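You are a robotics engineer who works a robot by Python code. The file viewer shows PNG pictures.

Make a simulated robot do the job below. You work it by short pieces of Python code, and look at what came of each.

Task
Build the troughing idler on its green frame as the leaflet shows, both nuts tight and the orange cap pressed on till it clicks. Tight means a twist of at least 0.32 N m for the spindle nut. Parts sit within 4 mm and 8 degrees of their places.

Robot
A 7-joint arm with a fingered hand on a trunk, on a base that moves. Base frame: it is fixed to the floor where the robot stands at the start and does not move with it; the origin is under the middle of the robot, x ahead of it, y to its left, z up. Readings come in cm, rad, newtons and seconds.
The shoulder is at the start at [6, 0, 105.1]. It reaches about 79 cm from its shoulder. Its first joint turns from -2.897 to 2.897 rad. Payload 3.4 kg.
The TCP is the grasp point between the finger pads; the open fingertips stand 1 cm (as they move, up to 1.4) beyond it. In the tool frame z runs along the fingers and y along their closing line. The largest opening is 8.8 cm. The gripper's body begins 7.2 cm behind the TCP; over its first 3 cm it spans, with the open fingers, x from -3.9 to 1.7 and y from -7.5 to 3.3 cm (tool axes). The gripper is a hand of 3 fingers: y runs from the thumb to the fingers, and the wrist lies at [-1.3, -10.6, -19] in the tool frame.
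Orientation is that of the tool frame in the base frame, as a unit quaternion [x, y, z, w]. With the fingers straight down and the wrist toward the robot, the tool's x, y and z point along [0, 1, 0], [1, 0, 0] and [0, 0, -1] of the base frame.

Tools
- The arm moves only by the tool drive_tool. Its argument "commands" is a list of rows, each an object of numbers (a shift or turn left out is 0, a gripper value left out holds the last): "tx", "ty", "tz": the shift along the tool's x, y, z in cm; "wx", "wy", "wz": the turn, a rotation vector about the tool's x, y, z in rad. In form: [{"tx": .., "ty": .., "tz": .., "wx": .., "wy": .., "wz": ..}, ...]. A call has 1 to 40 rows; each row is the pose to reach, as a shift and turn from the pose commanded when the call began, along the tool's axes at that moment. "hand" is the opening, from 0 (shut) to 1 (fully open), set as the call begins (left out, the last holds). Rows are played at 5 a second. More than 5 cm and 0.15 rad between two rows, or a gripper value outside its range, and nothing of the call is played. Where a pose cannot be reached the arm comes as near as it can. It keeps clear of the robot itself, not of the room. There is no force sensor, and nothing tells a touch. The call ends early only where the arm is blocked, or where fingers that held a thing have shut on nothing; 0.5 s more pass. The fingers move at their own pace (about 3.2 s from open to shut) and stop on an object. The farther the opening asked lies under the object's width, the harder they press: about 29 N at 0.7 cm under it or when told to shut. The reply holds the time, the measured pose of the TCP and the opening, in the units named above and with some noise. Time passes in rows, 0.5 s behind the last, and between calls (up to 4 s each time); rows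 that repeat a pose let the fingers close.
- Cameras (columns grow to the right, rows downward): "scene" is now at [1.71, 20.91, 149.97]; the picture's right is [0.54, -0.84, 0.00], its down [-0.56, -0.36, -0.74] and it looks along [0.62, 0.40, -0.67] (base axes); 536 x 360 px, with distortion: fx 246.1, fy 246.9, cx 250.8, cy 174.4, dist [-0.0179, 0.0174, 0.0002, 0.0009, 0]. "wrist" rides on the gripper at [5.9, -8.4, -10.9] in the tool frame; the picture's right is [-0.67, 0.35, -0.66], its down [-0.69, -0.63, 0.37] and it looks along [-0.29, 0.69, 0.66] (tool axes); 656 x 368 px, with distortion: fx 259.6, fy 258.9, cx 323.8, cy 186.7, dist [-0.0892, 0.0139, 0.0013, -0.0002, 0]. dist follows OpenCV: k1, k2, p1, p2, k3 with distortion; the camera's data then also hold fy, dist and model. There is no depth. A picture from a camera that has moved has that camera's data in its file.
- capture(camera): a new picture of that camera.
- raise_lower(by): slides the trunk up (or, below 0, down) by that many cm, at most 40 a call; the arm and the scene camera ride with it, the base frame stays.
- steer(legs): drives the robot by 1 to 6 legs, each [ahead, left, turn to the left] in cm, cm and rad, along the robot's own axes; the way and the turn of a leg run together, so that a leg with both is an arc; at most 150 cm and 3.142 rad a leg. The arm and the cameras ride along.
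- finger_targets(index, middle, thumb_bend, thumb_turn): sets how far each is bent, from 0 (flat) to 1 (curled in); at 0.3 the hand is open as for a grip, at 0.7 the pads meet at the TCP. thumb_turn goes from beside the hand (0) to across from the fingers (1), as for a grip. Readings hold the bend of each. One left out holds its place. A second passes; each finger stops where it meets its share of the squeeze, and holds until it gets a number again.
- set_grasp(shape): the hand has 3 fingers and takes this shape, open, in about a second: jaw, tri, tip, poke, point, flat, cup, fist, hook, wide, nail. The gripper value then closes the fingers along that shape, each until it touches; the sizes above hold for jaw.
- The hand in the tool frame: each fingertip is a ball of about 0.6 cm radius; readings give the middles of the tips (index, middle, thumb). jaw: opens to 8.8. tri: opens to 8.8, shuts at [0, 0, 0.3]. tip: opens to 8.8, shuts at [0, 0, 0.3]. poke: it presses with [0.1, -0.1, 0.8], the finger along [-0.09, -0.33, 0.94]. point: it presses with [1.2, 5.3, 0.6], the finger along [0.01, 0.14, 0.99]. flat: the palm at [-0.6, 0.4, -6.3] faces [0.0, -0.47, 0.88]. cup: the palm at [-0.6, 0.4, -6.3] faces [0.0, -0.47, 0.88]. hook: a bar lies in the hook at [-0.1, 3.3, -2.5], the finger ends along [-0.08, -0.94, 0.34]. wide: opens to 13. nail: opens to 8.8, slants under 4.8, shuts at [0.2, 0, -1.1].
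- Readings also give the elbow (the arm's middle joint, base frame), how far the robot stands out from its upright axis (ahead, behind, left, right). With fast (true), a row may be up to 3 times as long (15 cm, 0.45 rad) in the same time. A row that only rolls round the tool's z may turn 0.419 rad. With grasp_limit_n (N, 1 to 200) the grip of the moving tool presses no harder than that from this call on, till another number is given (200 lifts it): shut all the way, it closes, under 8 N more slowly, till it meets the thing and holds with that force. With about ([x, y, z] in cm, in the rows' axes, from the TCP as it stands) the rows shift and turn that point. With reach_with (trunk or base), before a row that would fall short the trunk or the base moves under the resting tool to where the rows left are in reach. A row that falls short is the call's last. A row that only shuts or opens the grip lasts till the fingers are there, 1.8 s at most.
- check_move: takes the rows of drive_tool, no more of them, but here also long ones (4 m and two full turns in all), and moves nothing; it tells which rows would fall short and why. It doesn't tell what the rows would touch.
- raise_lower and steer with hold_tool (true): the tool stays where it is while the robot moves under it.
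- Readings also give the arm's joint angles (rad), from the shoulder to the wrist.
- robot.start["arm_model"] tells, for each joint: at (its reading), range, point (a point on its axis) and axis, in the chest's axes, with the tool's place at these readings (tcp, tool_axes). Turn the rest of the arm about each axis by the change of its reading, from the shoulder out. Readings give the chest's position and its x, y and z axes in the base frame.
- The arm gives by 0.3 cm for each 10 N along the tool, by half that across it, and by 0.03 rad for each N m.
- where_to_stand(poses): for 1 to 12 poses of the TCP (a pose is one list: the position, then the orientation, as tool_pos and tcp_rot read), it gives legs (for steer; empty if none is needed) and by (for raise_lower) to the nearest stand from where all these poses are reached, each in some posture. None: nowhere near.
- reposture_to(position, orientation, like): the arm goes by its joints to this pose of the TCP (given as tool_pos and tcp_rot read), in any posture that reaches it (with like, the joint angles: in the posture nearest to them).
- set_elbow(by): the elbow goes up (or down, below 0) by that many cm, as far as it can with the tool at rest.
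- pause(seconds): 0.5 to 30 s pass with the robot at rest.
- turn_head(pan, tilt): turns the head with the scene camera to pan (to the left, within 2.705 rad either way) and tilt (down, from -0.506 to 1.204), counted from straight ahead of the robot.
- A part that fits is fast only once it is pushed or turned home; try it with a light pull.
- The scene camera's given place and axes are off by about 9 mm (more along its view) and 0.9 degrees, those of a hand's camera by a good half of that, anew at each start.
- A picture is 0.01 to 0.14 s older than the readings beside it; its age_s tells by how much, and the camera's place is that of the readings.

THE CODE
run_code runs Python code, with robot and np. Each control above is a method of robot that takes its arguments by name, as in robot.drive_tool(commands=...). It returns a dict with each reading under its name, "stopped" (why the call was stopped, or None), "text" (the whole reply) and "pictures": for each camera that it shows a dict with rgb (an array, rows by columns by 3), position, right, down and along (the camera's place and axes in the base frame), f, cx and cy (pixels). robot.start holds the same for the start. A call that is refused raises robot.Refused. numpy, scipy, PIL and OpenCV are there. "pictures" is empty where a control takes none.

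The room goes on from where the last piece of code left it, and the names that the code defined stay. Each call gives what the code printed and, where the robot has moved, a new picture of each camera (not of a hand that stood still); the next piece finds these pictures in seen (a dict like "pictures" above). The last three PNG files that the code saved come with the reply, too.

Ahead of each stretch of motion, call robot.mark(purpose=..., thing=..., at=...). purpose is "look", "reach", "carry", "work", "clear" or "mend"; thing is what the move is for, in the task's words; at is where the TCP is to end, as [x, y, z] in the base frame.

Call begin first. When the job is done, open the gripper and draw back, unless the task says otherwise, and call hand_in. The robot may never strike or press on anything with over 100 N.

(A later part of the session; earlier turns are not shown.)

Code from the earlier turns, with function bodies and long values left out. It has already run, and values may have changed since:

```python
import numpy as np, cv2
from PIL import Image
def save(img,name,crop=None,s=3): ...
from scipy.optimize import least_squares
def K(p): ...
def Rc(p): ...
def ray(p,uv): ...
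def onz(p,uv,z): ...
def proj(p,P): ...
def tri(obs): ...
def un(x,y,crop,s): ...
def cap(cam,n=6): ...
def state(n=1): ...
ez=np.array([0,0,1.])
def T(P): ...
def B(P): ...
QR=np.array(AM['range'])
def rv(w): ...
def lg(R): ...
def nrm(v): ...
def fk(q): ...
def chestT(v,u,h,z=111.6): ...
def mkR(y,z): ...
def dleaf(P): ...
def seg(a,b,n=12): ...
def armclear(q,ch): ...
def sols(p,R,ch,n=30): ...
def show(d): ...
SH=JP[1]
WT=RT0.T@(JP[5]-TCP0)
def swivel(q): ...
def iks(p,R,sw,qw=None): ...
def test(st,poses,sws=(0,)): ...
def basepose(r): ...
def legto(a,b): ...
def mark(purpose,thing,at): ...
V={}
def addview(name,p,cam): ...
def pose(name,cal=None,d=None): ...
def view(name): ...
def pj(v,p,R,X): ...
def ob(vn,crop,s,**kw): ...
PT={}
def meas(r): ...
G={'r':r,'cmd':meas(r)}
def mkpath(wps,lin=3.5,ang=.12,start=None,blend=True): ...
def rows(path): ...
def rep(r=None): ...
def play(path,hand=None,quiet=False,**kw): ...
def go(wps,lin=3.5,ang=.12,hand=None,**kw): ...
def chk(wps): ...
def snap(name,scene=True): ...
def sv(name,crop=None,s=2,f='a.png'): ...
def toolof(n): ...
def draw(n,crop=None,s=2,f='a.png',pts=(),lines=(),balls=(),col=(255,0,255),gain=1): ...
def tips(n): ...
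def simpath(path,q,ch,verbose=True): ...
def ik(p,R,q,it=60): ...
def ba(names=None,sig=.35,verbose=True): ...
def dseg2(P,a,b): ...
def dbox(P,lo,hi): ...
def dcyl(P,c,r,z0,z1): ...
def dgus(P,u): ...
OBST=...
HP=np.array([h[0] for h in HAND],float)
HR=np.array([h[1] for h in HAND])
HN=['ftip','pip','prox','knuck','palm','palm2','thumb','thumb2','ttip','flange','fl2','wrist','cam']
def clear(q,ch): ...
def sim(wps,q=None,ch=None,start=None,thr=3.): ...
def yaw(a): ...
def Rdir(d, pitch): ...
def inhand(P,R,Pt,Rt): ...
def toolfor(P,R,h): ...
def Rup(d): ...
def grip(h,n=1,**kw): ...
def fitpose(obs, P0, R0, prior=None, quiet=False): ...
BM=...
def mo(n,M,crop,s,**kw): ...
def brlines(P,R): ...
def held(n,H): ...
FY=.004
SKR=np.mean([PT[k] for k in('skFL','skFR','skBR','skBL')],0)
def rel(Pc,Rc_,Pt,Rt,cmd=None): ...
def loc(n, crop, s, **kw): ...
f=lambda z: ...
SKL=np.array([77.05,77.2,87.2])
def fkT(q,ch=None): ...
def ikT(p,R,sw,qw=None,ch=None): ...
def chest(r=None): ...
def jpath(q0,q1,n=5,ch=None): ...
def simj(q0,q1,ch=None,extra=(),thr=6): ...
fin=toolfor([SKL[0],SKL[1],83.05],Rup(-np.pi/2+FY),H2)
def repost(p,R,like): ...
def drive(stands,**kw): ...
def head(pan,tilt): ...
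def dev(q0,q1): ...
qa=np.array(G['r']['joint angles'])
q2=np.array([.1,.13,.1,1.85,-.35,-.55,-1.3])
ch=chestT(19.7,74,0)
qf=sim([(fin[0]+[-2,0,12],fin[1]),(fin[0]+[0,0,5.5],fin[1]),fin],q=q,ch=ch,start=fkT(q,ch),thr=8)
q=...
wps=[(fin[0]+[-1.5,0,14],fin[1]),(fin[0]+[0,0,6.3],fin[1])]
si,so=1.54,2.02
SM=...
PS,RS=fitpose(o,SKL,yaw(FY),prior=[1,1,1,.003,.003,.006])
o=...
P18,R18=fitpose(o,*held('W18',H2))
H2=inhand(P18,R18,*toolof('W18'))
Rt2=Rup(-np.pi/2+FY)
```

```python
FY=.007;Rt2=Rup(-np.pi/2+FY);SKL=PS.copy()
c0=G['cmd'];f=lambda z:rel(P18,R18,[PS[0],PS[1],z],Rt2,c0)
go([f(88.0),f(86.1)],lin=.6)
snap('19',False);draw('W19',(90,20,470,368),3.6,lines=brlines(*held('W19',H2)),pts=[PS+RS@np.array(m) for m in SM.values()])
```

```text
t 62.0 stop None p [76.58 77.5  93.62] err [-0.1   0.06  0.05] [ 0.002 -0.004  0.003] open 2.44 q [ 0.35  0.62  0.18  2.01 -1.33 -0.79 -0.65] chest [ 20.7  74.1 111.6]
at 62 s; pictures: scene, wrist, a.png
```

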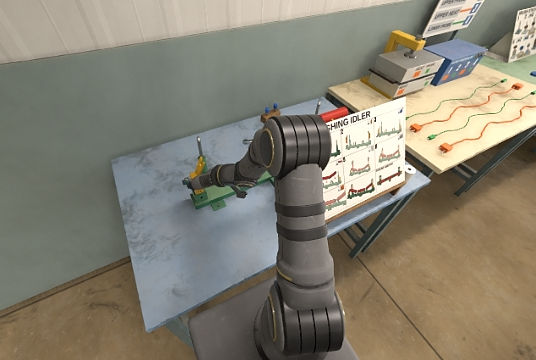

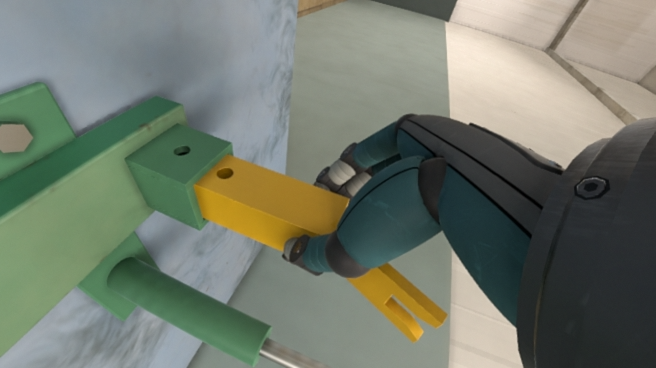

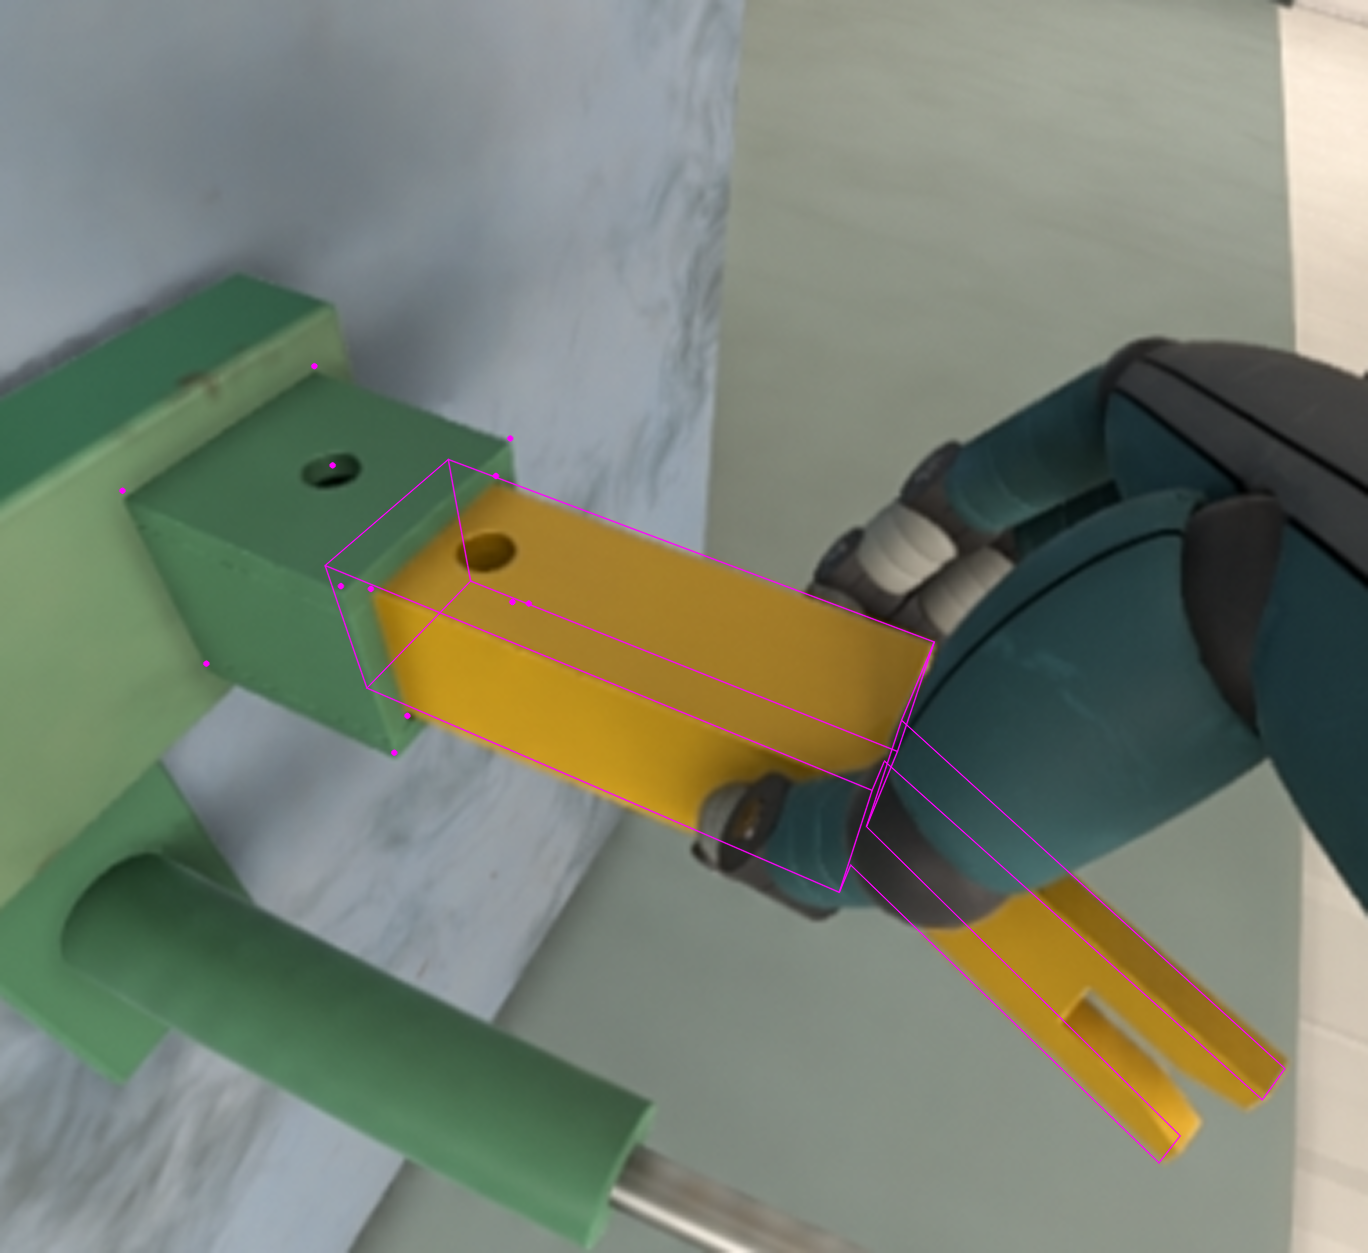

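```python
go([f(82.85)],lin=.8)
snap('20',False);draw('W20',(0,20,470,368),3,lines=brlines(np.array([PS[0],PS[1],83.0]),Rt2),pts=[PS+RS@np.array(m) for m in SM.values()])
OBST['brL']=lambda P:np.minimum(dbox(P,(74.8,75.3,83),(78.9,79.4,87.2)),np.minimum(dbox(P,(75.3,75.8,83),(78.4,78.8,92.2)),np.hypot(np.maximum(0,np.abs(P[:,0]-76.85)-1.5),np.maximum(0,dseg2(P[:,1:],(76.7,92.1),(74.1,97.8))-.3))))
OBST['forks']=lambda P:np.minimum(dbox(P,(75.5,32,83),(78.7,39,89.5)),dbox(P,(75.5,55.5,83),(78.7,62.5,89.5)))
def test(st,poses,sws=(0,),qw=None,thr=5):
    ch=chestT(*st);print('stand',st)
    for n,p,R in poses:
        pc=ch[1].T@(np.array(p,float)-ch[0]);Rq=ch[1].T@R;D=np.linalg.norm(pc+Rq@WT-SH)
        for sw in sws:
            q=iks(pc,Rq,sw,None if qw is None else np.array(qw,float))
            if q is None: print('  ',n,'D %.1f out'%D);break
            print('  ',n,'D %.1f sw %.1f'%(D,sw),np.round(q,2),'LIM' if np.any((q<QR[:,0])|(q>QR[:,1])) else '',{k:(round(float(d),1),m) for k,(d,m) in clear(q,ch).items() if d<thr})
for st_ in [(42,68,0),(46,68,0)]:
    test(st_,[('p1 %d'%d,PT['p1'],Rdir(np.radians(d),.28)) for d in (-5,-25)]+[('p2',PT['p2'],Rdir(-.25,.28))],(0,),[0,-.8,1.5])
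Rins=mkR([0,1,0],[np.sin(.28),0,-np.cos(.28)])
for st_ in [(20,68,0),(28,68,0)]: test(st_,[('pinL',(68.5,77.3,85.3),Rins)],(0,-.5),[-1,-.8,0])
for st_ in [(20,-8,0),(20,-16,0)]: test(st_,[('pinR',(69,17.2,85.3),Rins)],(.3,.8),[-1,-.8,0])
```

```text
t 63.5 stop None p [76.49 77.36 90.73] err [-0.19 -0.08  0.41] [ 0.002 -0.006  0.005] open 2.41 q [ 0.35  0.72  0.18  1.99 -1.27 -0.81 -0.74] chest [ 20.7  74.2 111.6]
stand (42, 68, 0)
   p1 -5 D 54.0 sw 0.0 [ 0.51  1.45  0.    0.95  0.39 -0.64  1.13]  {'board': (2.6, 'upper'), 'table': (4.9, 'flange')}
   p1 -25 D 56.2 sw 0.0 [ 0.38  1.59  0.    0.67  1.14 -0.79  0.59]  {'table': (4.9, 'flange')}
   p2 D 58.1 out
stand (46, 68, 0)
   p1 -5 D 50.8 sw 0.0 [ 0.56  1.33  0.    1.22  0.27 -0.77  1.24]  {'board': (3.4, 'upper'), 'table': (4.9, 'flange')}
   p1 -25 D 52.8 sw 0.0 [ 0.41  1.4   0.    1.06  0.95 -0.87  0.85]  {'table': (4.9, 'flange')}
   p2 D 54.9 sw 0.0 [ 0.56  1.5   0.    0.85  0.6  -0.63  0.97]  {'board': (3.8, 'upper'), 'table': (4.9, 'flange')}
stand (20, 68, 0)
   pinL D 39.2 sw 0.0 [ 0.03  0.72 -0.    1.89 -1.91 -0.7   0.39]  {'table': (4.3, 'ftip')}
   pinL D 39.2 sw -0.5 [-0.55  0.87 -0.67  1.89 -1.53 -1.07  0.32]  {'table': (4.3, 'ftip')}
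stand (28, 68, 0)
   pinL D 31.4 sw 0.0 [ 0.04  0.55 -0.    2.24 -1.7  -0.66  0.11]  {'table': (4.3, 'ftip')}
   pinL D 31.4 sw -0.5 [-0.7   0.74 -0.76  2.24 -1.42 -1.07  0.12]  {'table': (4.3, 'ftip')}
stand (20, -8, 0)
   pinR D 42.3 sw 0.3 [-0.03  0.84  0.4   1.74 -2.16 -0.32  0.82]  {'board': (0.5, 'fore'), 'riser': (-0.0, 'pip'), 'gusR': (0.5, 'palm'), 'table': (4.3, 'ttip'), 'w2': (3.5, 'thumb'), 'beam': (4.8, 'ftip')}
   pinR D 42.3 sw 0.8 [ 0.36  1.1   0.91  1.74 -0.65  0.25 -1.02]  {'board': (1.8, 'fore'), 'riser': (-0.0, 'pip'), 'gusR': (0.5, 'palm'), 'table': (4.3, 'ftip'), 'w2': (3.5, 'thumb'), 'beam': (4.8, 'ftip')}
stand (20, -16, 0)
   pinR D 45.7 sw 0.3 [-0.25  0.93  0.37  1.55 -2.35 -0.27  1.15]  {'board': (1.1, 'fore'), 'riser': (-0.0, 'pip'), 'gusR': (0.5, 'palm'), 'table': (4.3, 'ttip'), 'w2': (3.5, 'thumb'), 'beam': (4.8, 'ftip')}
   pinR D 45.7 sw 0.8 [ 0.11  1.15  0.88  1.55 -0.82  0.28 -0.73]  {'board': (2.0, 'wrist'), 'riser': (-0.0, 'pip'), 'gusR': (0.5, 'palm'), 'table': (4.3, 'ftip'), 'w2': (3.5, 'thumb'), 'beam': (4.8, 'ftip')}
at 63 s; pictures: scene, wrist, a.png
```

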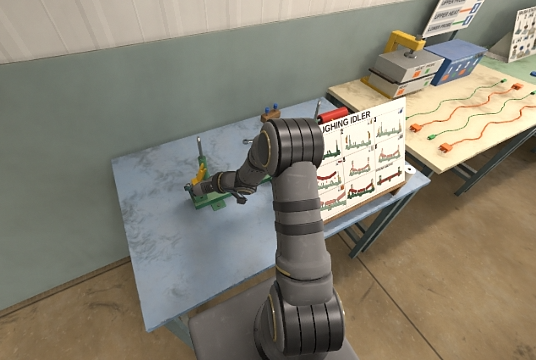

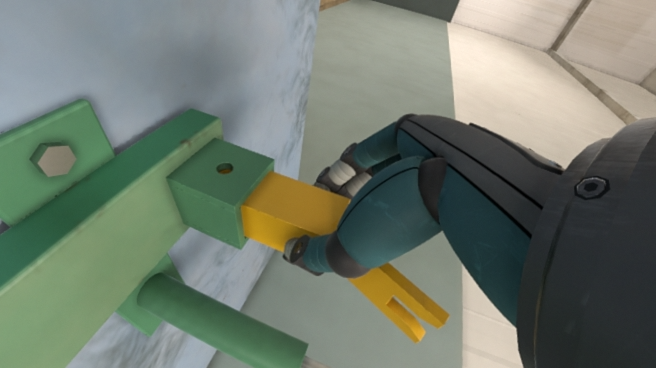

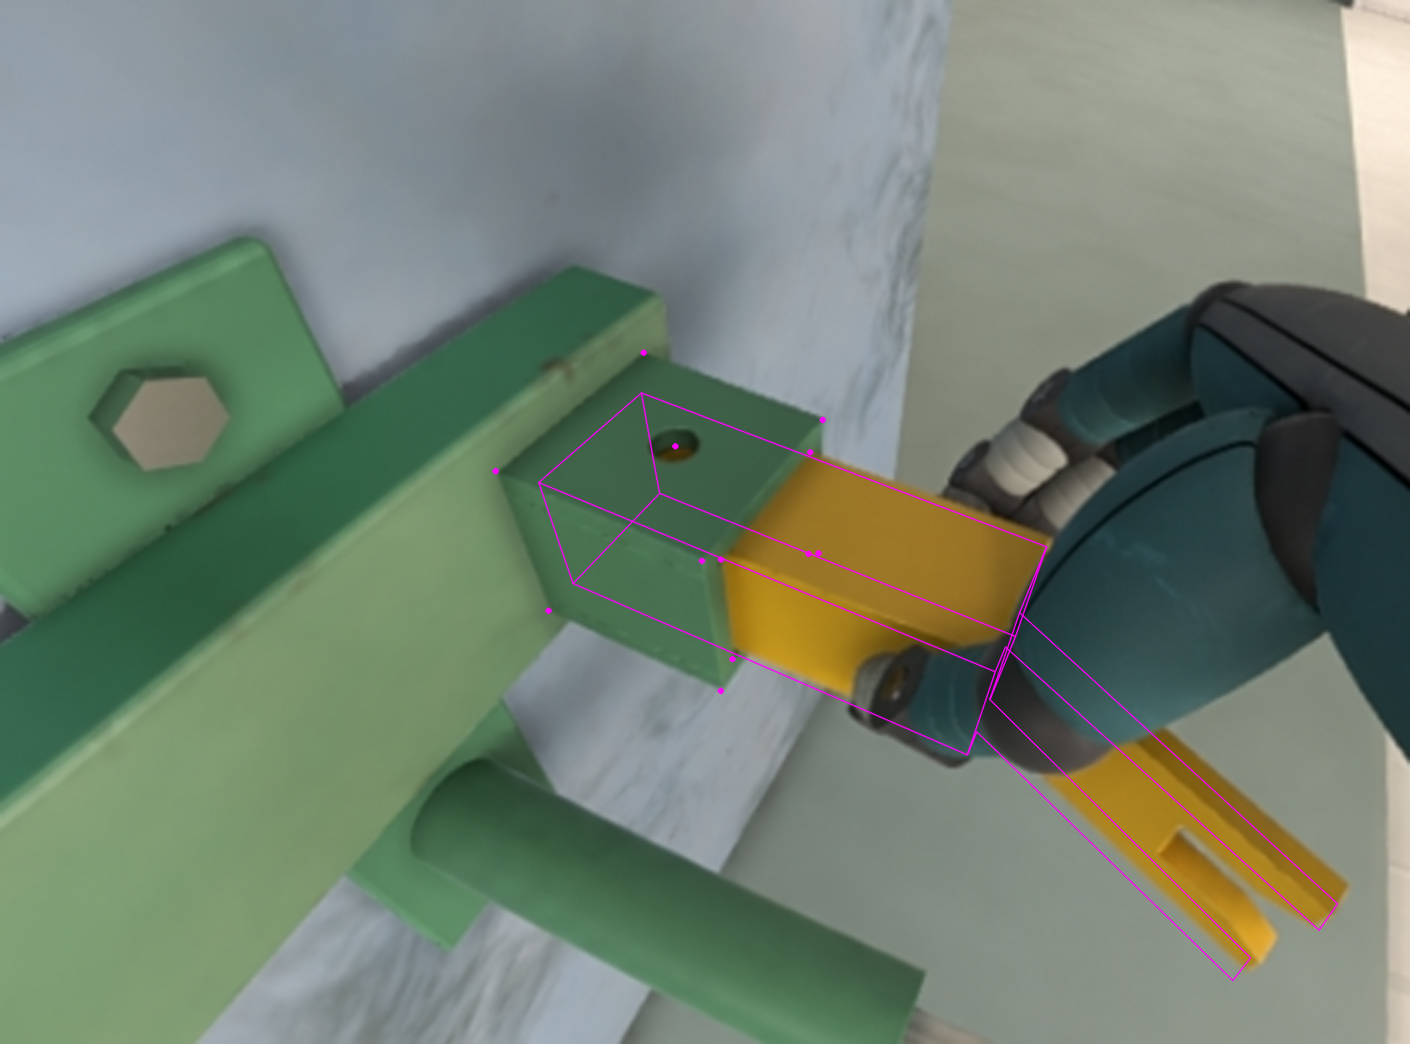

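```python
p0,R0=G['cmd'];w1=(p0+[-4.5,0,3.2],R0);qa=sim([w1])
qt=np.array([.15,.3,0,1.95,-.3,-.5,-.2]);wt=fkT(qt);print(wt[0])
wps=[w1,(np.array([73,76,104]),fkT((qa*2+qt)/3)[1]),wt]
q=sim(wps,thr=6)
for st_ in [(30,71,0),(38,69,0),(47,68,0)]: simj(q,q,chestT(*st_),thr=8)
chD=chestT(47,68,0);Rk=Rdir(np.radians(-17),.14);Pk=np.array([108.85,31.25,86.75])-.3*Rk[:,2]
pre=(Pk-5*Rk[:,2]+[0,0,1.5],Rk)
sim([(pre[0]+[0,8,12],Rdir(-.15,.25)),pre,(Pk,Rk),(Pk+[0,0,5],Rk)],q=q,ch=chD,start=fkT(q,chD),thr=6)
```

```text
0 [72.2 77.4 93.5] [ 0.38  0.53  0.18  2.21 -1.26 -0.84 -0.76] sw 0.09 dq 0.06  {'brL': (-0.3, 'ttip')}
[ 83.953  66.841 111.249]
0 [72.2 77.4 93.5] [ 0.38  0.53  0.18  2.21 -1.26 -0.84 -0.76] sw 0.09 dq 0.06  {'brL': (-0.3, 'ttip')}
1 [ 73  76 104] [ 0.36  0.13  0.25  2.35 -0.93 -0.64 -0.48] sw 0.03 dq 0.05  {'brL': (2.2, 'ttip')}
2 [ 84.   66.8 111.2] [ 0.34  0.31  0.21  1.95 -0.25 -0.49 -0.3 ] sw 0.07 dq 0.06  {'brL': (5.5, 'ttip')}
[[93.4, 65.2, 111.2], [93.4, 65.2, 111.2], [93.4, 65.2, 111.2], [93.4, 65.2, 111.2], [93.4, 65.2, 111.2], [93.4, 65.2, 111.2], [93.4, 65.2, 111.2]] {}
[[101.4, 63.2, 111.2], [101.4, 63.2, 111.2], [101.4, 63.2, 111.2], [101.4, 63.2, 111.2], [101.4, 63.2, 111.2], [101.4, 63.2, 111.2], [101.4, 63.2, 111.2]] {'spL': (6.7, 'cam', np.float64(0.0))}
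[[110.4, 62.2, 111.2], [110.4, 62.2, 111.2], [110.4, 62.2, 111.2], [110.4, 62.2, 111.2], [110.4, 62.2, 111.2], [110.4, 62.2, 111.2], [110.4, 62.2, 111.2]] {}
0 [103.8  40.8 101. ] [ 0.77  0.71  0.42  1.98  0.47 -1.03  0.94] sw 0.28 dq 0.04  {}
1 [103.8  32.8  89. ] [ 0.76  1.24  0.31  1.54  0.33 -1.19  1.09] sw 0.33 dq 0.06  {'board': (1.3, 'upper'), 'table': (5.5, 'flange')}
2 [108.6  31.3  86.8] [ 0.69  1.43  0.31  1.19  0.37 -1.06  1.01] sw 0.35 dq 0.09  {'board': (1.4, 'upper'), 'table': (3.3, 'flange')}
3 [108.6  31.3  91.8] [ 0.72  1.26  0.34  1.34  0.41 -1.05  0.97] sw 0.35 dq 0.04  {'board': (2.0, 'upper'), 'table': (4.0, 'flange')}
at 63 s; pictures: none, as the robot has not moved
```

```python
qt=np.array([.15,.17,0,2.1,-.3,-.45,-.2]);wt=fkT(qt);print(wt[0])
wps=[w1,(np.array([71.5,76,104]),fkT((qa*2+qt)/3)[1]),wt]
q=sim(wps,thr=6)
for st_ in [(28,73,0),(38,71,0),(43,70,0),(47,70,0)]: simj(q,q,chestT(*st_),thr=8)
mark('clear','second yellow bracket',w1[0])
grip(.6)
mark('reach','first blue pin',Pk)
go(wps,hand=.42)
drive([(46.5,70,0)])
head(-.75,.9)
snap('21');draw('S21',None,2.6,pts=[PT[k] for k in('boltL','nip','spL','spR','boltLB','p1','p2','lTL')])
```

```text
[ 79.918  67.239 110.565]
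0 [72.2 77.4 93.5] [ 0.38  0.53  0.18  2.21 -1.26 -0.84 -0.76] sw 0.09 dq 0.06  {'brL': (-0.3, 'ttip')}
1 [ 71.5  76.  104. ] [ 0.36  0.07  0.25  2.4  -0.95 -0.63 -0.45] sw 0.02 dq 0.06  {'brL': (2.3, 'ttip')}
2 [ 79.9  67.2 110.6] [ 0.35  0.17  0.21  2.1  -0.26 -0.44 -0.27] sw 0.04 dq 0.06  {}
[[87.4, 67.5, 110.6], [87.4, 67.5, 110.6], [87.4, 67.5, 110.6], [87.4, 67.5, 110.6], [87.4, 67.5, 110.6], [87.4, 67.5, 110.6], [87.4, 67.5, 110.6]] {'spL': (7.2, 'ttip', np.float64(1.0))}
[[97.4, 65.5, 110.6], [97.4, 65.5, 110.6], [97.4, 65.5, 110.6], [97.4, 65.5, 110.6], [97.4, 65.5, 110.6], [97.4, 65.5, 110.6], [97.4, 65.5, 110.6]] {'spL': (6.8, 'cam', np.float64(0.0))}
[[102.4, 64.5, 110.6], [102.4, 64.5, 110.6], [102.4, 64.5, 110.6], [102.4, 64.5, 110.6], [102.4, 64.5, 110.6], [102.4, 64.5, 110.6], [102.4, 64.5, 110.6]] {'spL': (6.8, 'cam', np.float64(0.0))}
[[106.4, 64.5, 110.6], [106.4, 64.5, 110.6], [106.4, 64.5, 110.6], [106.4, 64.5, 110.6], [106.4, 64.5, 110.6], [106.4, 64.5, 110.6], [106.4, 64.5, 110.6]] {}
t 64.9 stop None p [76.46 77.55 90.5 ] err [-0.22  0.11  0.18] [ 0.001 -0.001  0.004] open 5.18 q [ 0.35  0.72  0.18  1.99 -1.27 -0.8  -0.75] chest [ 20.7  74.1 111.6]
t 68.1 stop None p [ 79.73  67.15 110.45] err [-0.19 -0.09 -0.11] [0.001 0.003 0.004] open 3.78 q [ 0.35  0.18  0.2   2.1  -0.29 -0.44 -0.24] chest [ 20.6  74.2 111.6]
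base [46.265 70.066 -0.002]
t 70.1 stop None p [105.49  64.24 110.37] err [0. 0. 0.] [0. 0. 0.] open 3.78 q [ 0.35  0.18  0.2   2.1  -0.29 -0.44 -0.24] chest [ 46.3  70.1 111.6]
at 71 s; pictures: scene, wrist, a.png
```

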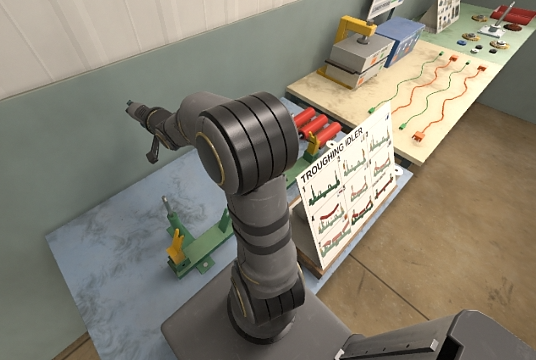

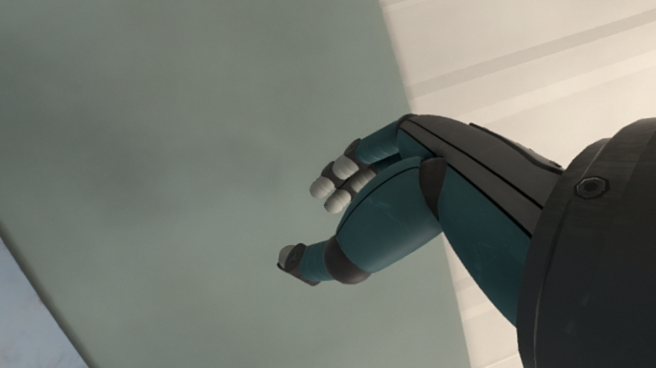

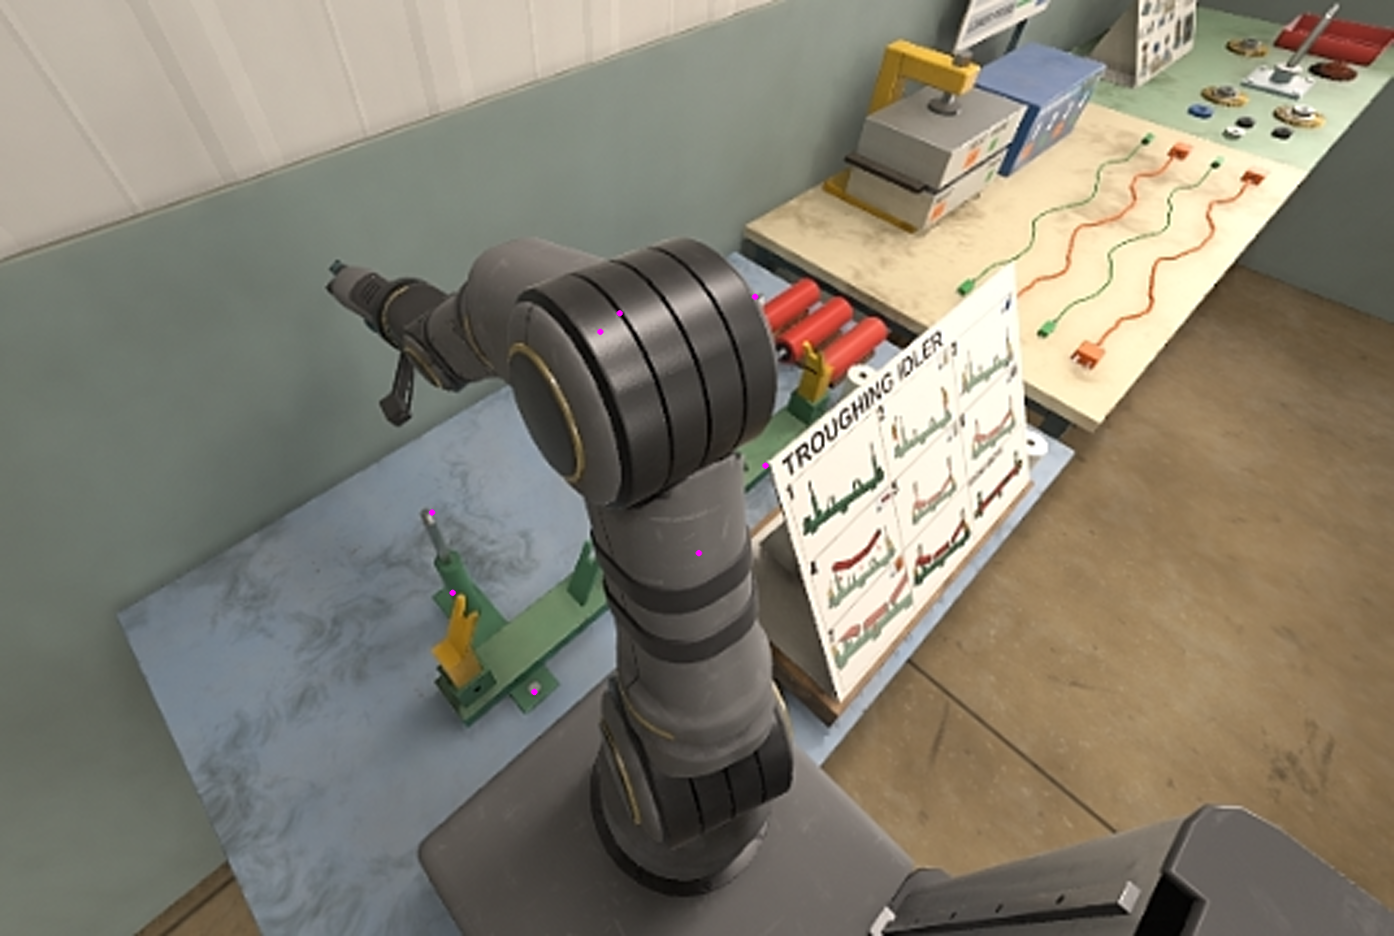

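```python
ob('S21',(0,0),2.6,lTL=(769,467),lTR=(1013,266),lBL=(838,703),boltL=(534,689),tFR=(1073,451),spR=(759,299))
ob('S17',(0,0),2.6,lTR=(1054,253),boltL=(567,532),tFR=(1121,467),spR=(830,265))
ba(verbose=['S21'])
def clear(q,ch):
    x,R,P,A=fk(q);c,Rch=ch;P=P@Rch.T+c;x=Rch@x+c;R=Rch@R;a4=Rch@A[3]
    pts=np.vstack([x+HP@R.T,seg(P[3],P[5],14),seg(P[1],P[3],8),P[3]+2.5*a4,P[3]-2.5*a4]);rad=np.r_[HR,np.interp(range(14),[0,4,7,13],[5.5,5.5,4.2,4]),np.full(8,4.7),5.5,5.5];nm=HN+['fore']*14+['upper']*8+['elbow']*2
    out={}
    for k,f in OBST.items():
        d=f(pts)-rad;i=d.argmin();out[k]=(d[i],nm[i])
    return out
Rk=Rdir(np.radians(-20),.14);Pk=np.array([PT['p1'][0],PT['p1'][1],86.75])-.3*Rk[:,2]
pre=(Pk-4*Rk[:,2]+[0,0,.5],Rk)
for mid in [(pre[0]+[0,8,12],Rdir(-.15,.25)),(pre[0]+[0,10,10],Rdir(-.5,.3)),(pre[0]+[0,10,10],Rdir(.3,.3))]:
    sim([mid,pre,(Pk,Rk),(Pk+[0,0,5],Rk)],thr=5)
```

```text
scene [-0.469  0.107  0.512 -0.001  0.021 -0.014] wrist [ 0.421  0.61   0.1   -0.011 -0.     0.004] sd [0.03  0.034 0.063 0.001 0.001 0.001]
{'S0': 0.31, 'S17': 0.42, 'S2': 0.29, 'S21': 0.38, 'W0': 0.23, 'W10': 0.14, 'W2': 0.25, 'W3': 0.18, 'W4': 0.12, 'W6': 0.15, 'W9': 0.19, 'tips': 0.65}
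bad []
tFR [45.67 -9.72 80.21]; lTR [ 62.85   8.95 113.39]; lTL [ 62.74  50.88 113.27]; lBL [47.75 50.73 87.44]; spR [ 86.08  22.37 101.95]; boltL [72.44 72.18 80.85]; 
0 [104.9  40.7  99.9] [ 0.75  0.79  0.37  1.86  0.45 -0.98  0.95] sw 0.27 dq 0.04  {}
1 [104.9  32.7  87.9] [ 0.71  1.34  0.29  1.35  0.41 -1.13  1.04] sw 0.31 dq 0.07  {'board': (2.6, 'elbow'), 'table': (4.3, 'flange')}
2 [108.6  31.4  86.8] [ 0.66  1.49  0.3   1.04  0.45 -1.    0.95] sw 0.33 dq 0.11  {'board': (2.8, 'elbow'), 'table': (3.3, 'flange')}
3 [108.6  31.4  91.8] [ 0.69  1.31  0.32  1.21  0.49 -1.    0.92] sw 0.33 dq 0.04  {'board': (3.1, 'elbow'), 'table': (4.0, 'flange')}
0 [104.9  42.7  97.9] [ 0.59  0.93  0.46  1.68  0.95 -1.26  0.69] sw 0.37 dq 0.05  {'spL': (3.7, 'wrist')}
1 [104.9  32.7  87.9] [ 0.68  1.33  0.25  1.35  0.44 -1.12  1.07] sw 0.27 dq 0.05  {'board': (3.1, 'elbow'), 'table': (4.3, 'flange')}
2 [108.6  31.4  86.8] [ 0.64  1.48  0.26  1.04  0.48 -0.99  0.98] sw 0.29 dq 0.11  {'board': (3.2, 'elbow'), 'table': (3.3, 'flange')}
3 [108.6  31.4  91.8] [ 0.66  1.3   0.27  1.21  0.51 -0.99  0.95] sw 0.28 dq 0.05  {'board': (3.6, 'elbow'), 'table': (4.0, 'flange')}
0 [104.9  42.7  97.9] [ 0.94  0.82  0.37  1.85 -0.34 -0.78  1.29] sw 0.27 dq 0.06  {'board': (4.6, 'fore')}
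1 [104.9  32.7  87.9] [ 0.75  1.35  0.34  1.35  0.38 -1.14  1.01] sw 0.38 dq 0.07  {'board': (1.7, 'elbow'), 'table': (4.3, 'flange')}
2 [108.6  31.4  86.8] [ 0.69  1.5   0.35  1.04  0.42 -1.01  0.92] sw 0.39 dq 0.11  {'board': (2.3, 'elbow'), 'table': (3.3, 'flange')}
3 [108.6  31.4  91.8] [ 0.73  1.32  0.37  1.21  0.45 -1.02  0.89] sw 0.39 dq 0.04  {'board': (2.6, 'elbow'), 'table': (4.0, 'flange')}
at 71 s; pictures: none, as the robot has not moved
```

```python
def elbow(by):
    r=robot.set_elbow(by=by);G['r']=r;print('sw %.2f'%swivel(np.array(r['joint angles'])),T(r['elbow']));rep()
mid=(pre[0]+[0,7,9],Rdir(-.2,.22))
go([mid]);elbow(2)
q=sim([pre,(Pk,Rk)],thr=6)
if swivel(q)<.35:
    go([pre],lin=2.5)
    snap('22');draw('W22',(180,80,460,330),4.6,pts=[PT['p1'],PT['p2']],balls=tips('W22'));sv('S22',None,2.6,'b.png')
```

```text
t 75.7 stop None p [104.86  39.7   96.91] err [ 0.   -0.02  0.06] [-0.001 -0.007  0.001] open 3.78 q [ 0.75  0.92  0.38  1.78  0.43 -1.08  0.96] chest [ 46.3  70.1 111.6]
sw 0.24 [ 70.69   56.983 125.26 ]
t 76.5 stop None p [104.82  39.7   96.93] err [-0.03 -0.02  0.08] [-0.    -0.007 -0.001] open 3.78 q [ 0.67  0.9   0.3   1.78  0.46 -1.05  1.02] chest [ 46.3  70.1 111.6]
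0 [104.9  32.7  87.9] [ 0.67  1.33  0.23  1.35  0.44 -1.11  1.08] sw 0.25 dq 0.07  {'board': (3.2, 'elbow'), 'table': (4.3, 'flange')}
1 [108.6  31.4  86.8] [ 0.63  1.48  0.24  1.04  0.49 -0.99  0.98] sw 0.27 dq 0.11  {'board': (3.4, 'elbow'), 'table': (3.3, 'flange')}
t 78.3 stop None p [104.91  32.7   88.01] err [ 0.06 -0.01  0.16] [ 0. -0.  0.] open 3.78 q [ 0.67  1.33  0.23  1.34  0.45 -1.1   1.08] chest [ 46.3  70.1 111.6]
at 78 s; pictures: scene, wrist, a.png, b.png
```

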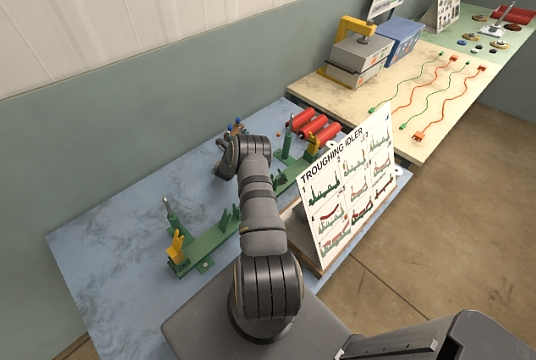

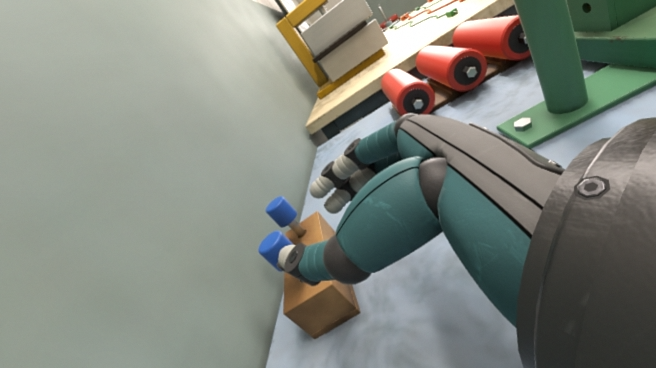

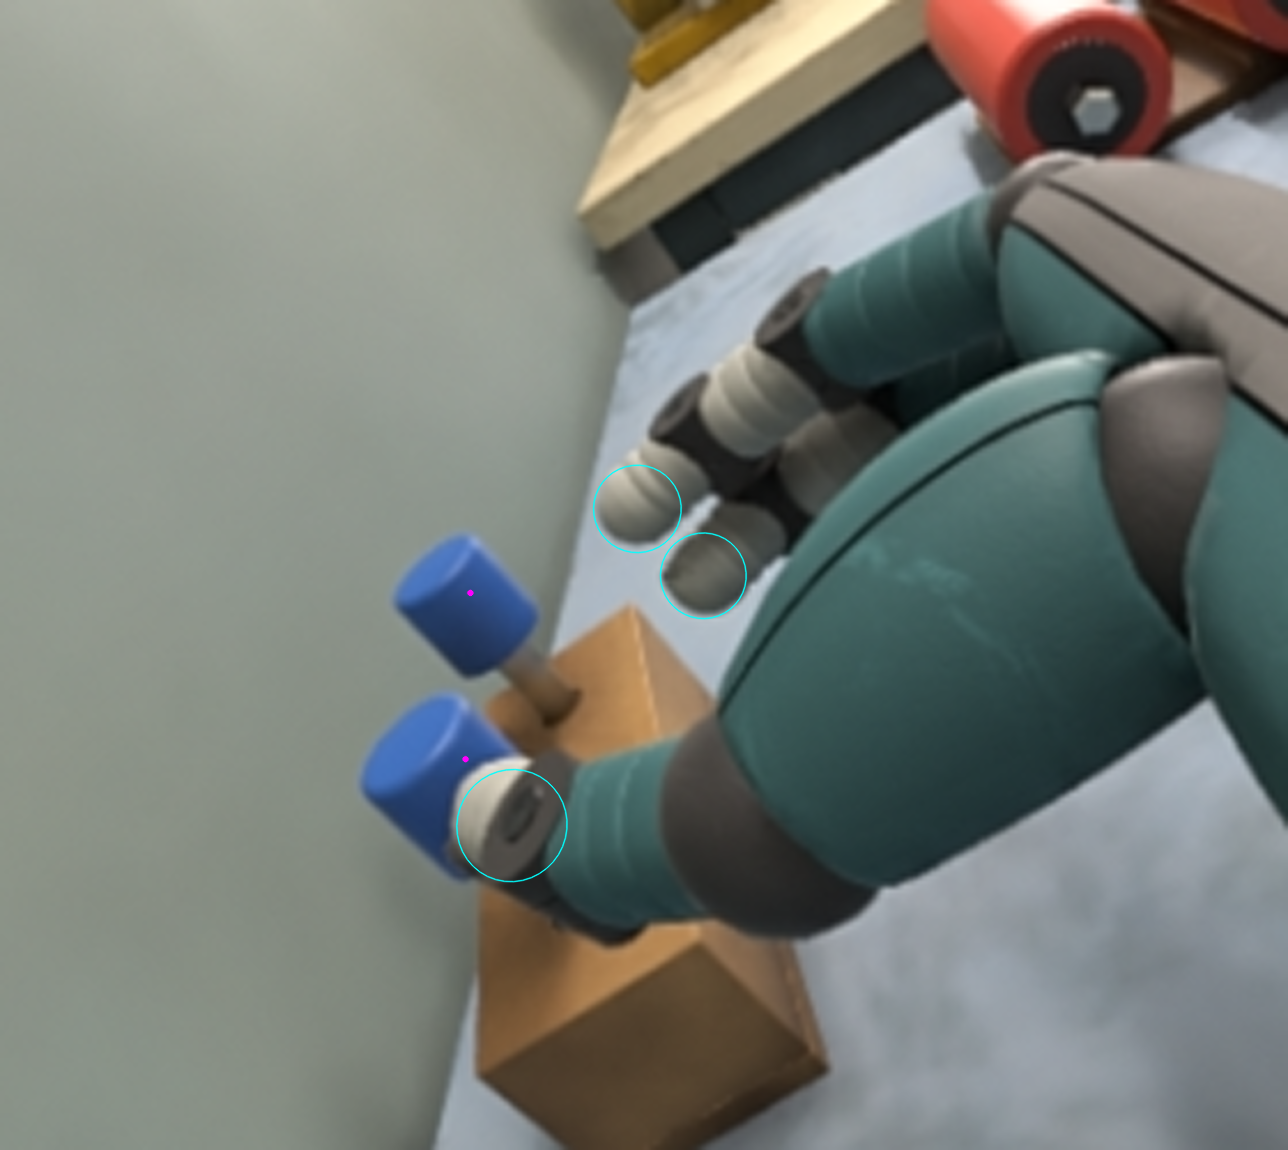

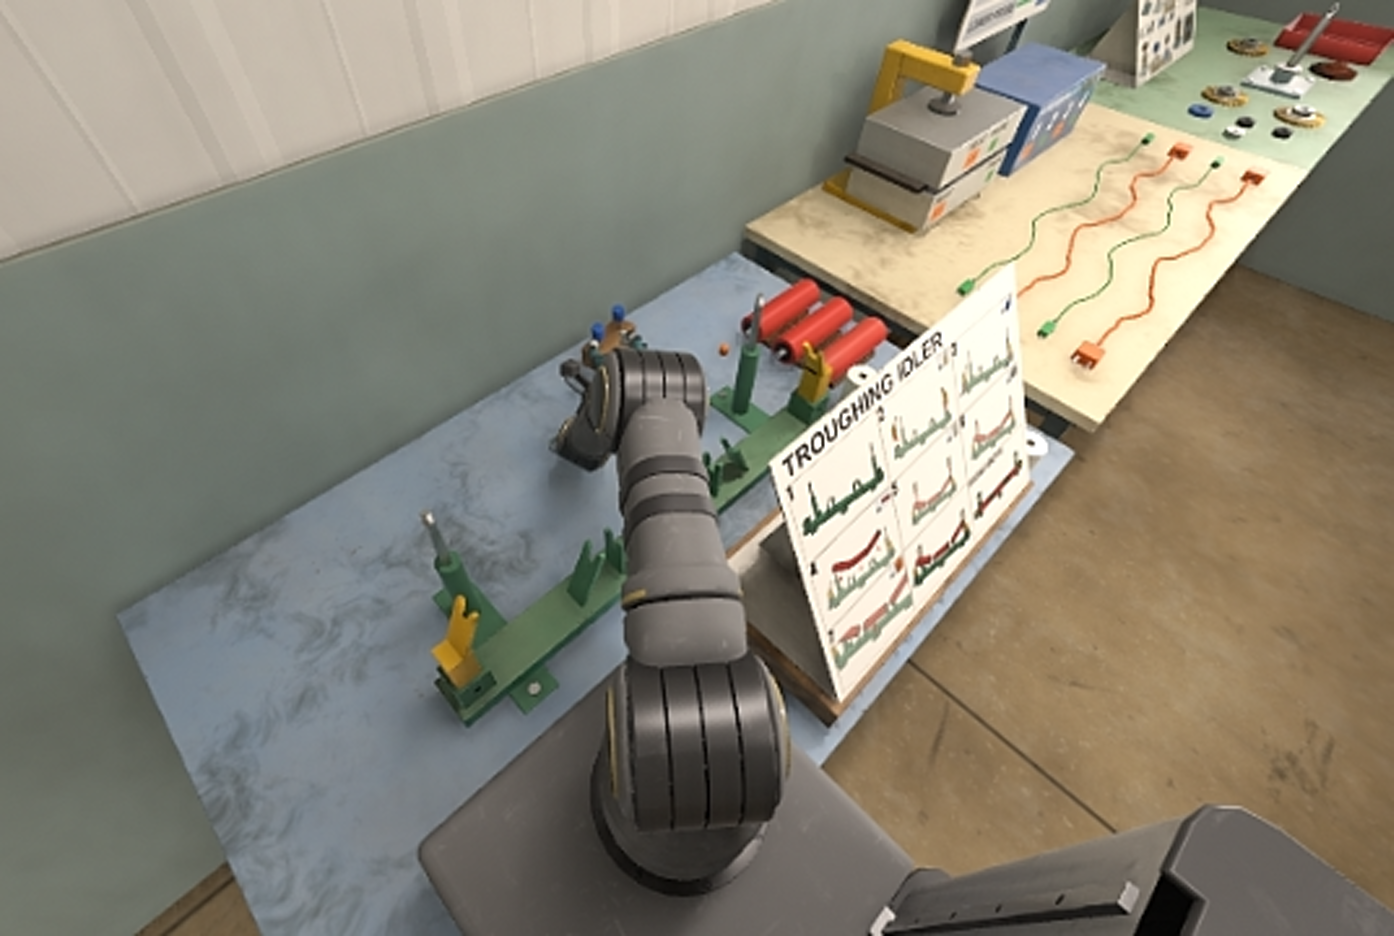

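```python
from scipy.spatial import ConvexHull
from scipy.ndimage import map_coordinates
def revolve(c,a,prof,n=48):
    a=nrm(a);e1=nrm(np.cross(a,[.31,.57,.76]));e2=np.cross(a,e1);t=np.linspace(0,2*np.pi,n,endpoint=False)[:,None];ring=e1*np.cos(t)+e2*np.sin(t)
    return np.vstack([np.array(c)+a*s+r*ring for s,r in prof])
def rcyl(s0,s1,r,e=.1): return [(s0,r-e),(s0+.3*e,r-.3*e),(s0+e,r),(s1-e,r),(s1-.3*e,r-.3*e),(s1,r-e)]
def und(n,X):
    p,R=pose(n);Q=(X-p)@R;return Q[:,:2]/Q[:,2:]*V[n]['f']
def dis(n,U): return pj(V[n],np.zeros(3),np.eye(3),np.c_[U/V[n]['f'],np.ones(len(U))])
def samp(n,uv):
    im=V[n]['rgb'].astype(float);return np.stack([map_coordinates(im[...,c],[uv[:,1],uv[:,0]],order=3,mode='nearest') for c in range(3)],-1)
def edges(n,X,rng_=3,test=None,excl=(),step=1.2,gmin=6):
    U=und(n,X);Hh=U[ConvexHull(U).vertices];Hc=np.vstack([Hh,Hh[:1]]);d=np.diff(Hc,axis=0);l=np.linalg.norm(d,axis=1);C=np.r_[0,np.cumsum(l)]
    s=np.arange(0,C[-1],step);i=np.searchsorted(C,s,side='right')-1;P=Hc[i]+d[i]*((s-C[i])/l[i])[:,None];N=np.c_[d[i,1],-d[i,0]]/l[i,None]
    t=np.arange(-rng_-2.5,rng_+2.51,.125);S=(P[:,None]+N[:,None]*t[None,:,None]).reshape(-1,2);uv=dis(n,S);col=samp(n,uv).reshape(len(P),len(t),3);uv=uv.reshape(len(P),len(t),2)
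    g=np.linalg.norm(col[:,8:]-col[:,:-8],axis=2)[:,16:-16];ci=col[:,6:-34];co=col[:,34:-6];tt=t[20:-20]
    sc=g*np.exp(-.5*(tt/rng_)**2)
    if test is not None: sc=sc*test(ci,co)
    pk=np.zeros_like(g,bool);pk[:,1:-1]=(g[:,1:-1]>=g[:,2:])&(g[:,1:-1]>=g[:,:-2]);sc=sc*pk
    j=sc.argmax(1);k=np.arange(len(P));ok=sc[k,j]>gmin;e=uv[k,j+20];hh,ww=V[n]['rgb'].shape[:2]
    ok&=(e[:,0]>2)&(e[:,0]<ww-3)&(e[:,1]>2)&(e[:,1]<hh-3)
    for poly in excl: ok&=np.array([cv2.pointPolygonTest(np.float32(poly).reshape(-1,1,2),(float(a),float(b)),True)<-1.0 for a,b in e])
    return (P+N*tt[j][:,None])[ok],N[ok]
def hullpx(n,X): U=pj(V[n],*pose(n),X);return U[ConvexHull(U).vertices]
def silfit(model,x0,sd,views,tests,excl={},rngs=(4,2,1.2),occl=(),extra=None):
    x=np.array(x0,float);x0=x.copy();sd=np.array(sd,float)
    for rg in rngs:
        parts=model(x);E=[]
        for n in views:
            for k,X in enumerate(parts):
                if tests[k] is False: continue
                ex_=list(excl.get(n,()))+[hullpx(n,parts[b]) for a,b in occl if a==k]
                e,N=edges(n,X,rg,tests[k],ex_)
                if len(e):E.append((n,k,e,N))
        def f(x):
            parts=model(x);return np.concatenate([((e*N).sum(1)-(und(n,parts[k])@N.T).max(0))/.4 for n,k,e,N in E]+[(x-x0)/sd]+([extra(x)] if extra else []))
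        ne=sum(len(e[2]) for e in E)
        def g(x):
            r=f(x);a=r[:ne];r[:ne]=np.sign(a)*np.sqrt((rg/1.2)**2*np.log1p((a/(rg/1.2))**2));return r
        s=least_squares(g,x,x_scale=np.minimum(sd,1),diff_step=None);x=s.x
    r=f(x)[:ne]*.4;G['E']=E
    print('x',np.round(x,3),'\n sd',np.sqrt(np.diag(np.linalg.pinv(s.jac.T@s.jac))),'n',[(n,k,len(e)) for n,k,e,N in E],'med %.2f'%np.median(np.abs(r)))
    return x
def showfit(n,parts,crop,s,f='a.png',gain=1,**kw):
    draw(n,crop,s,f,gain=gain,**kw);im=np.array(Image.open(f));P=lambda U:np.round(((U-crop[:2]+.5)*s-.5)*16).astype(np.int32)
    for X in parts:
        U=und(n,X);Hh=U[ConvexHull(U).vertices];Hh=np.vstack([np.linspace(a,b,6) for a,b in zip(Hh,np.roll(Hh,-1,0))]);cv2.polylines(im,[P(dis(n,Hh))],True,(255,0,255),1,cv2.LINE_AA,4)
    for m,k,e,N in G.get('E',[]):
        if m==n:
            for q in P(dis(n,e)): cv2.circle(im,tuple(q.tolist()),20,(255,255,0),-1,cv2.LINE_AA,4)
    Image.fromarray(im).save(f)
bl=lambda c:(c[...,2]-(c[...,0]+c[...,1])/2)/(c.sum(-1)+30)
tblue=lambda i,o:(bl(i)>.1)&(bl(o)<.09)
ob('W22',(0,0),1,boltB=(522.5,122.8));ob('W22',(180,80),4.6,tBR=(630,310))
def m2(x): return [revolve(x[0:3],ez,rcyl(-x[6]/2,x[6]/2,x[7])),revolve(x[3:6],ez,rcyl(-x[6]/2,x[6]/2,x[7]))]
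th22=[un(*q,(180,80),4.6) for q in [(445,870),(452,790),(490,755),(560,745),(640,950)]]
x=silfit(m2,np.r_[PT['p1'],PT['p2'],2.2,1],[.5]*8,['W6','W9','W10','W16','W22'],[tblue,tblue],{'W22':[th22]})
showfit('W22',m2(x),(245,185,325,285),10);showfit('W10',m2(x),(295,90,365,130),14,'b.png');sv('W22',(370,0,560,150),7,'c.png')
xp=x
```

```text
x [109.076  31.492  86.492 110.426  26.107  86.489   2.012   0.958] 
 sd [0.008 0.008 0.007 0.006 0.006 0.005 0.009 0.004] n [('W6', 0, 67), ('W6', 1, 82), ('W9', 0, 43), ('W9', 1, 41), ('W10', 0, 38), ('W10', 1, 39), ('W16', 0, 30), ('W16', 1, 26), ('W22', 0, 34), ('W22', 1, 76)] med 0.24
at 78 s; pictures: a.png, b.png, c.png
```

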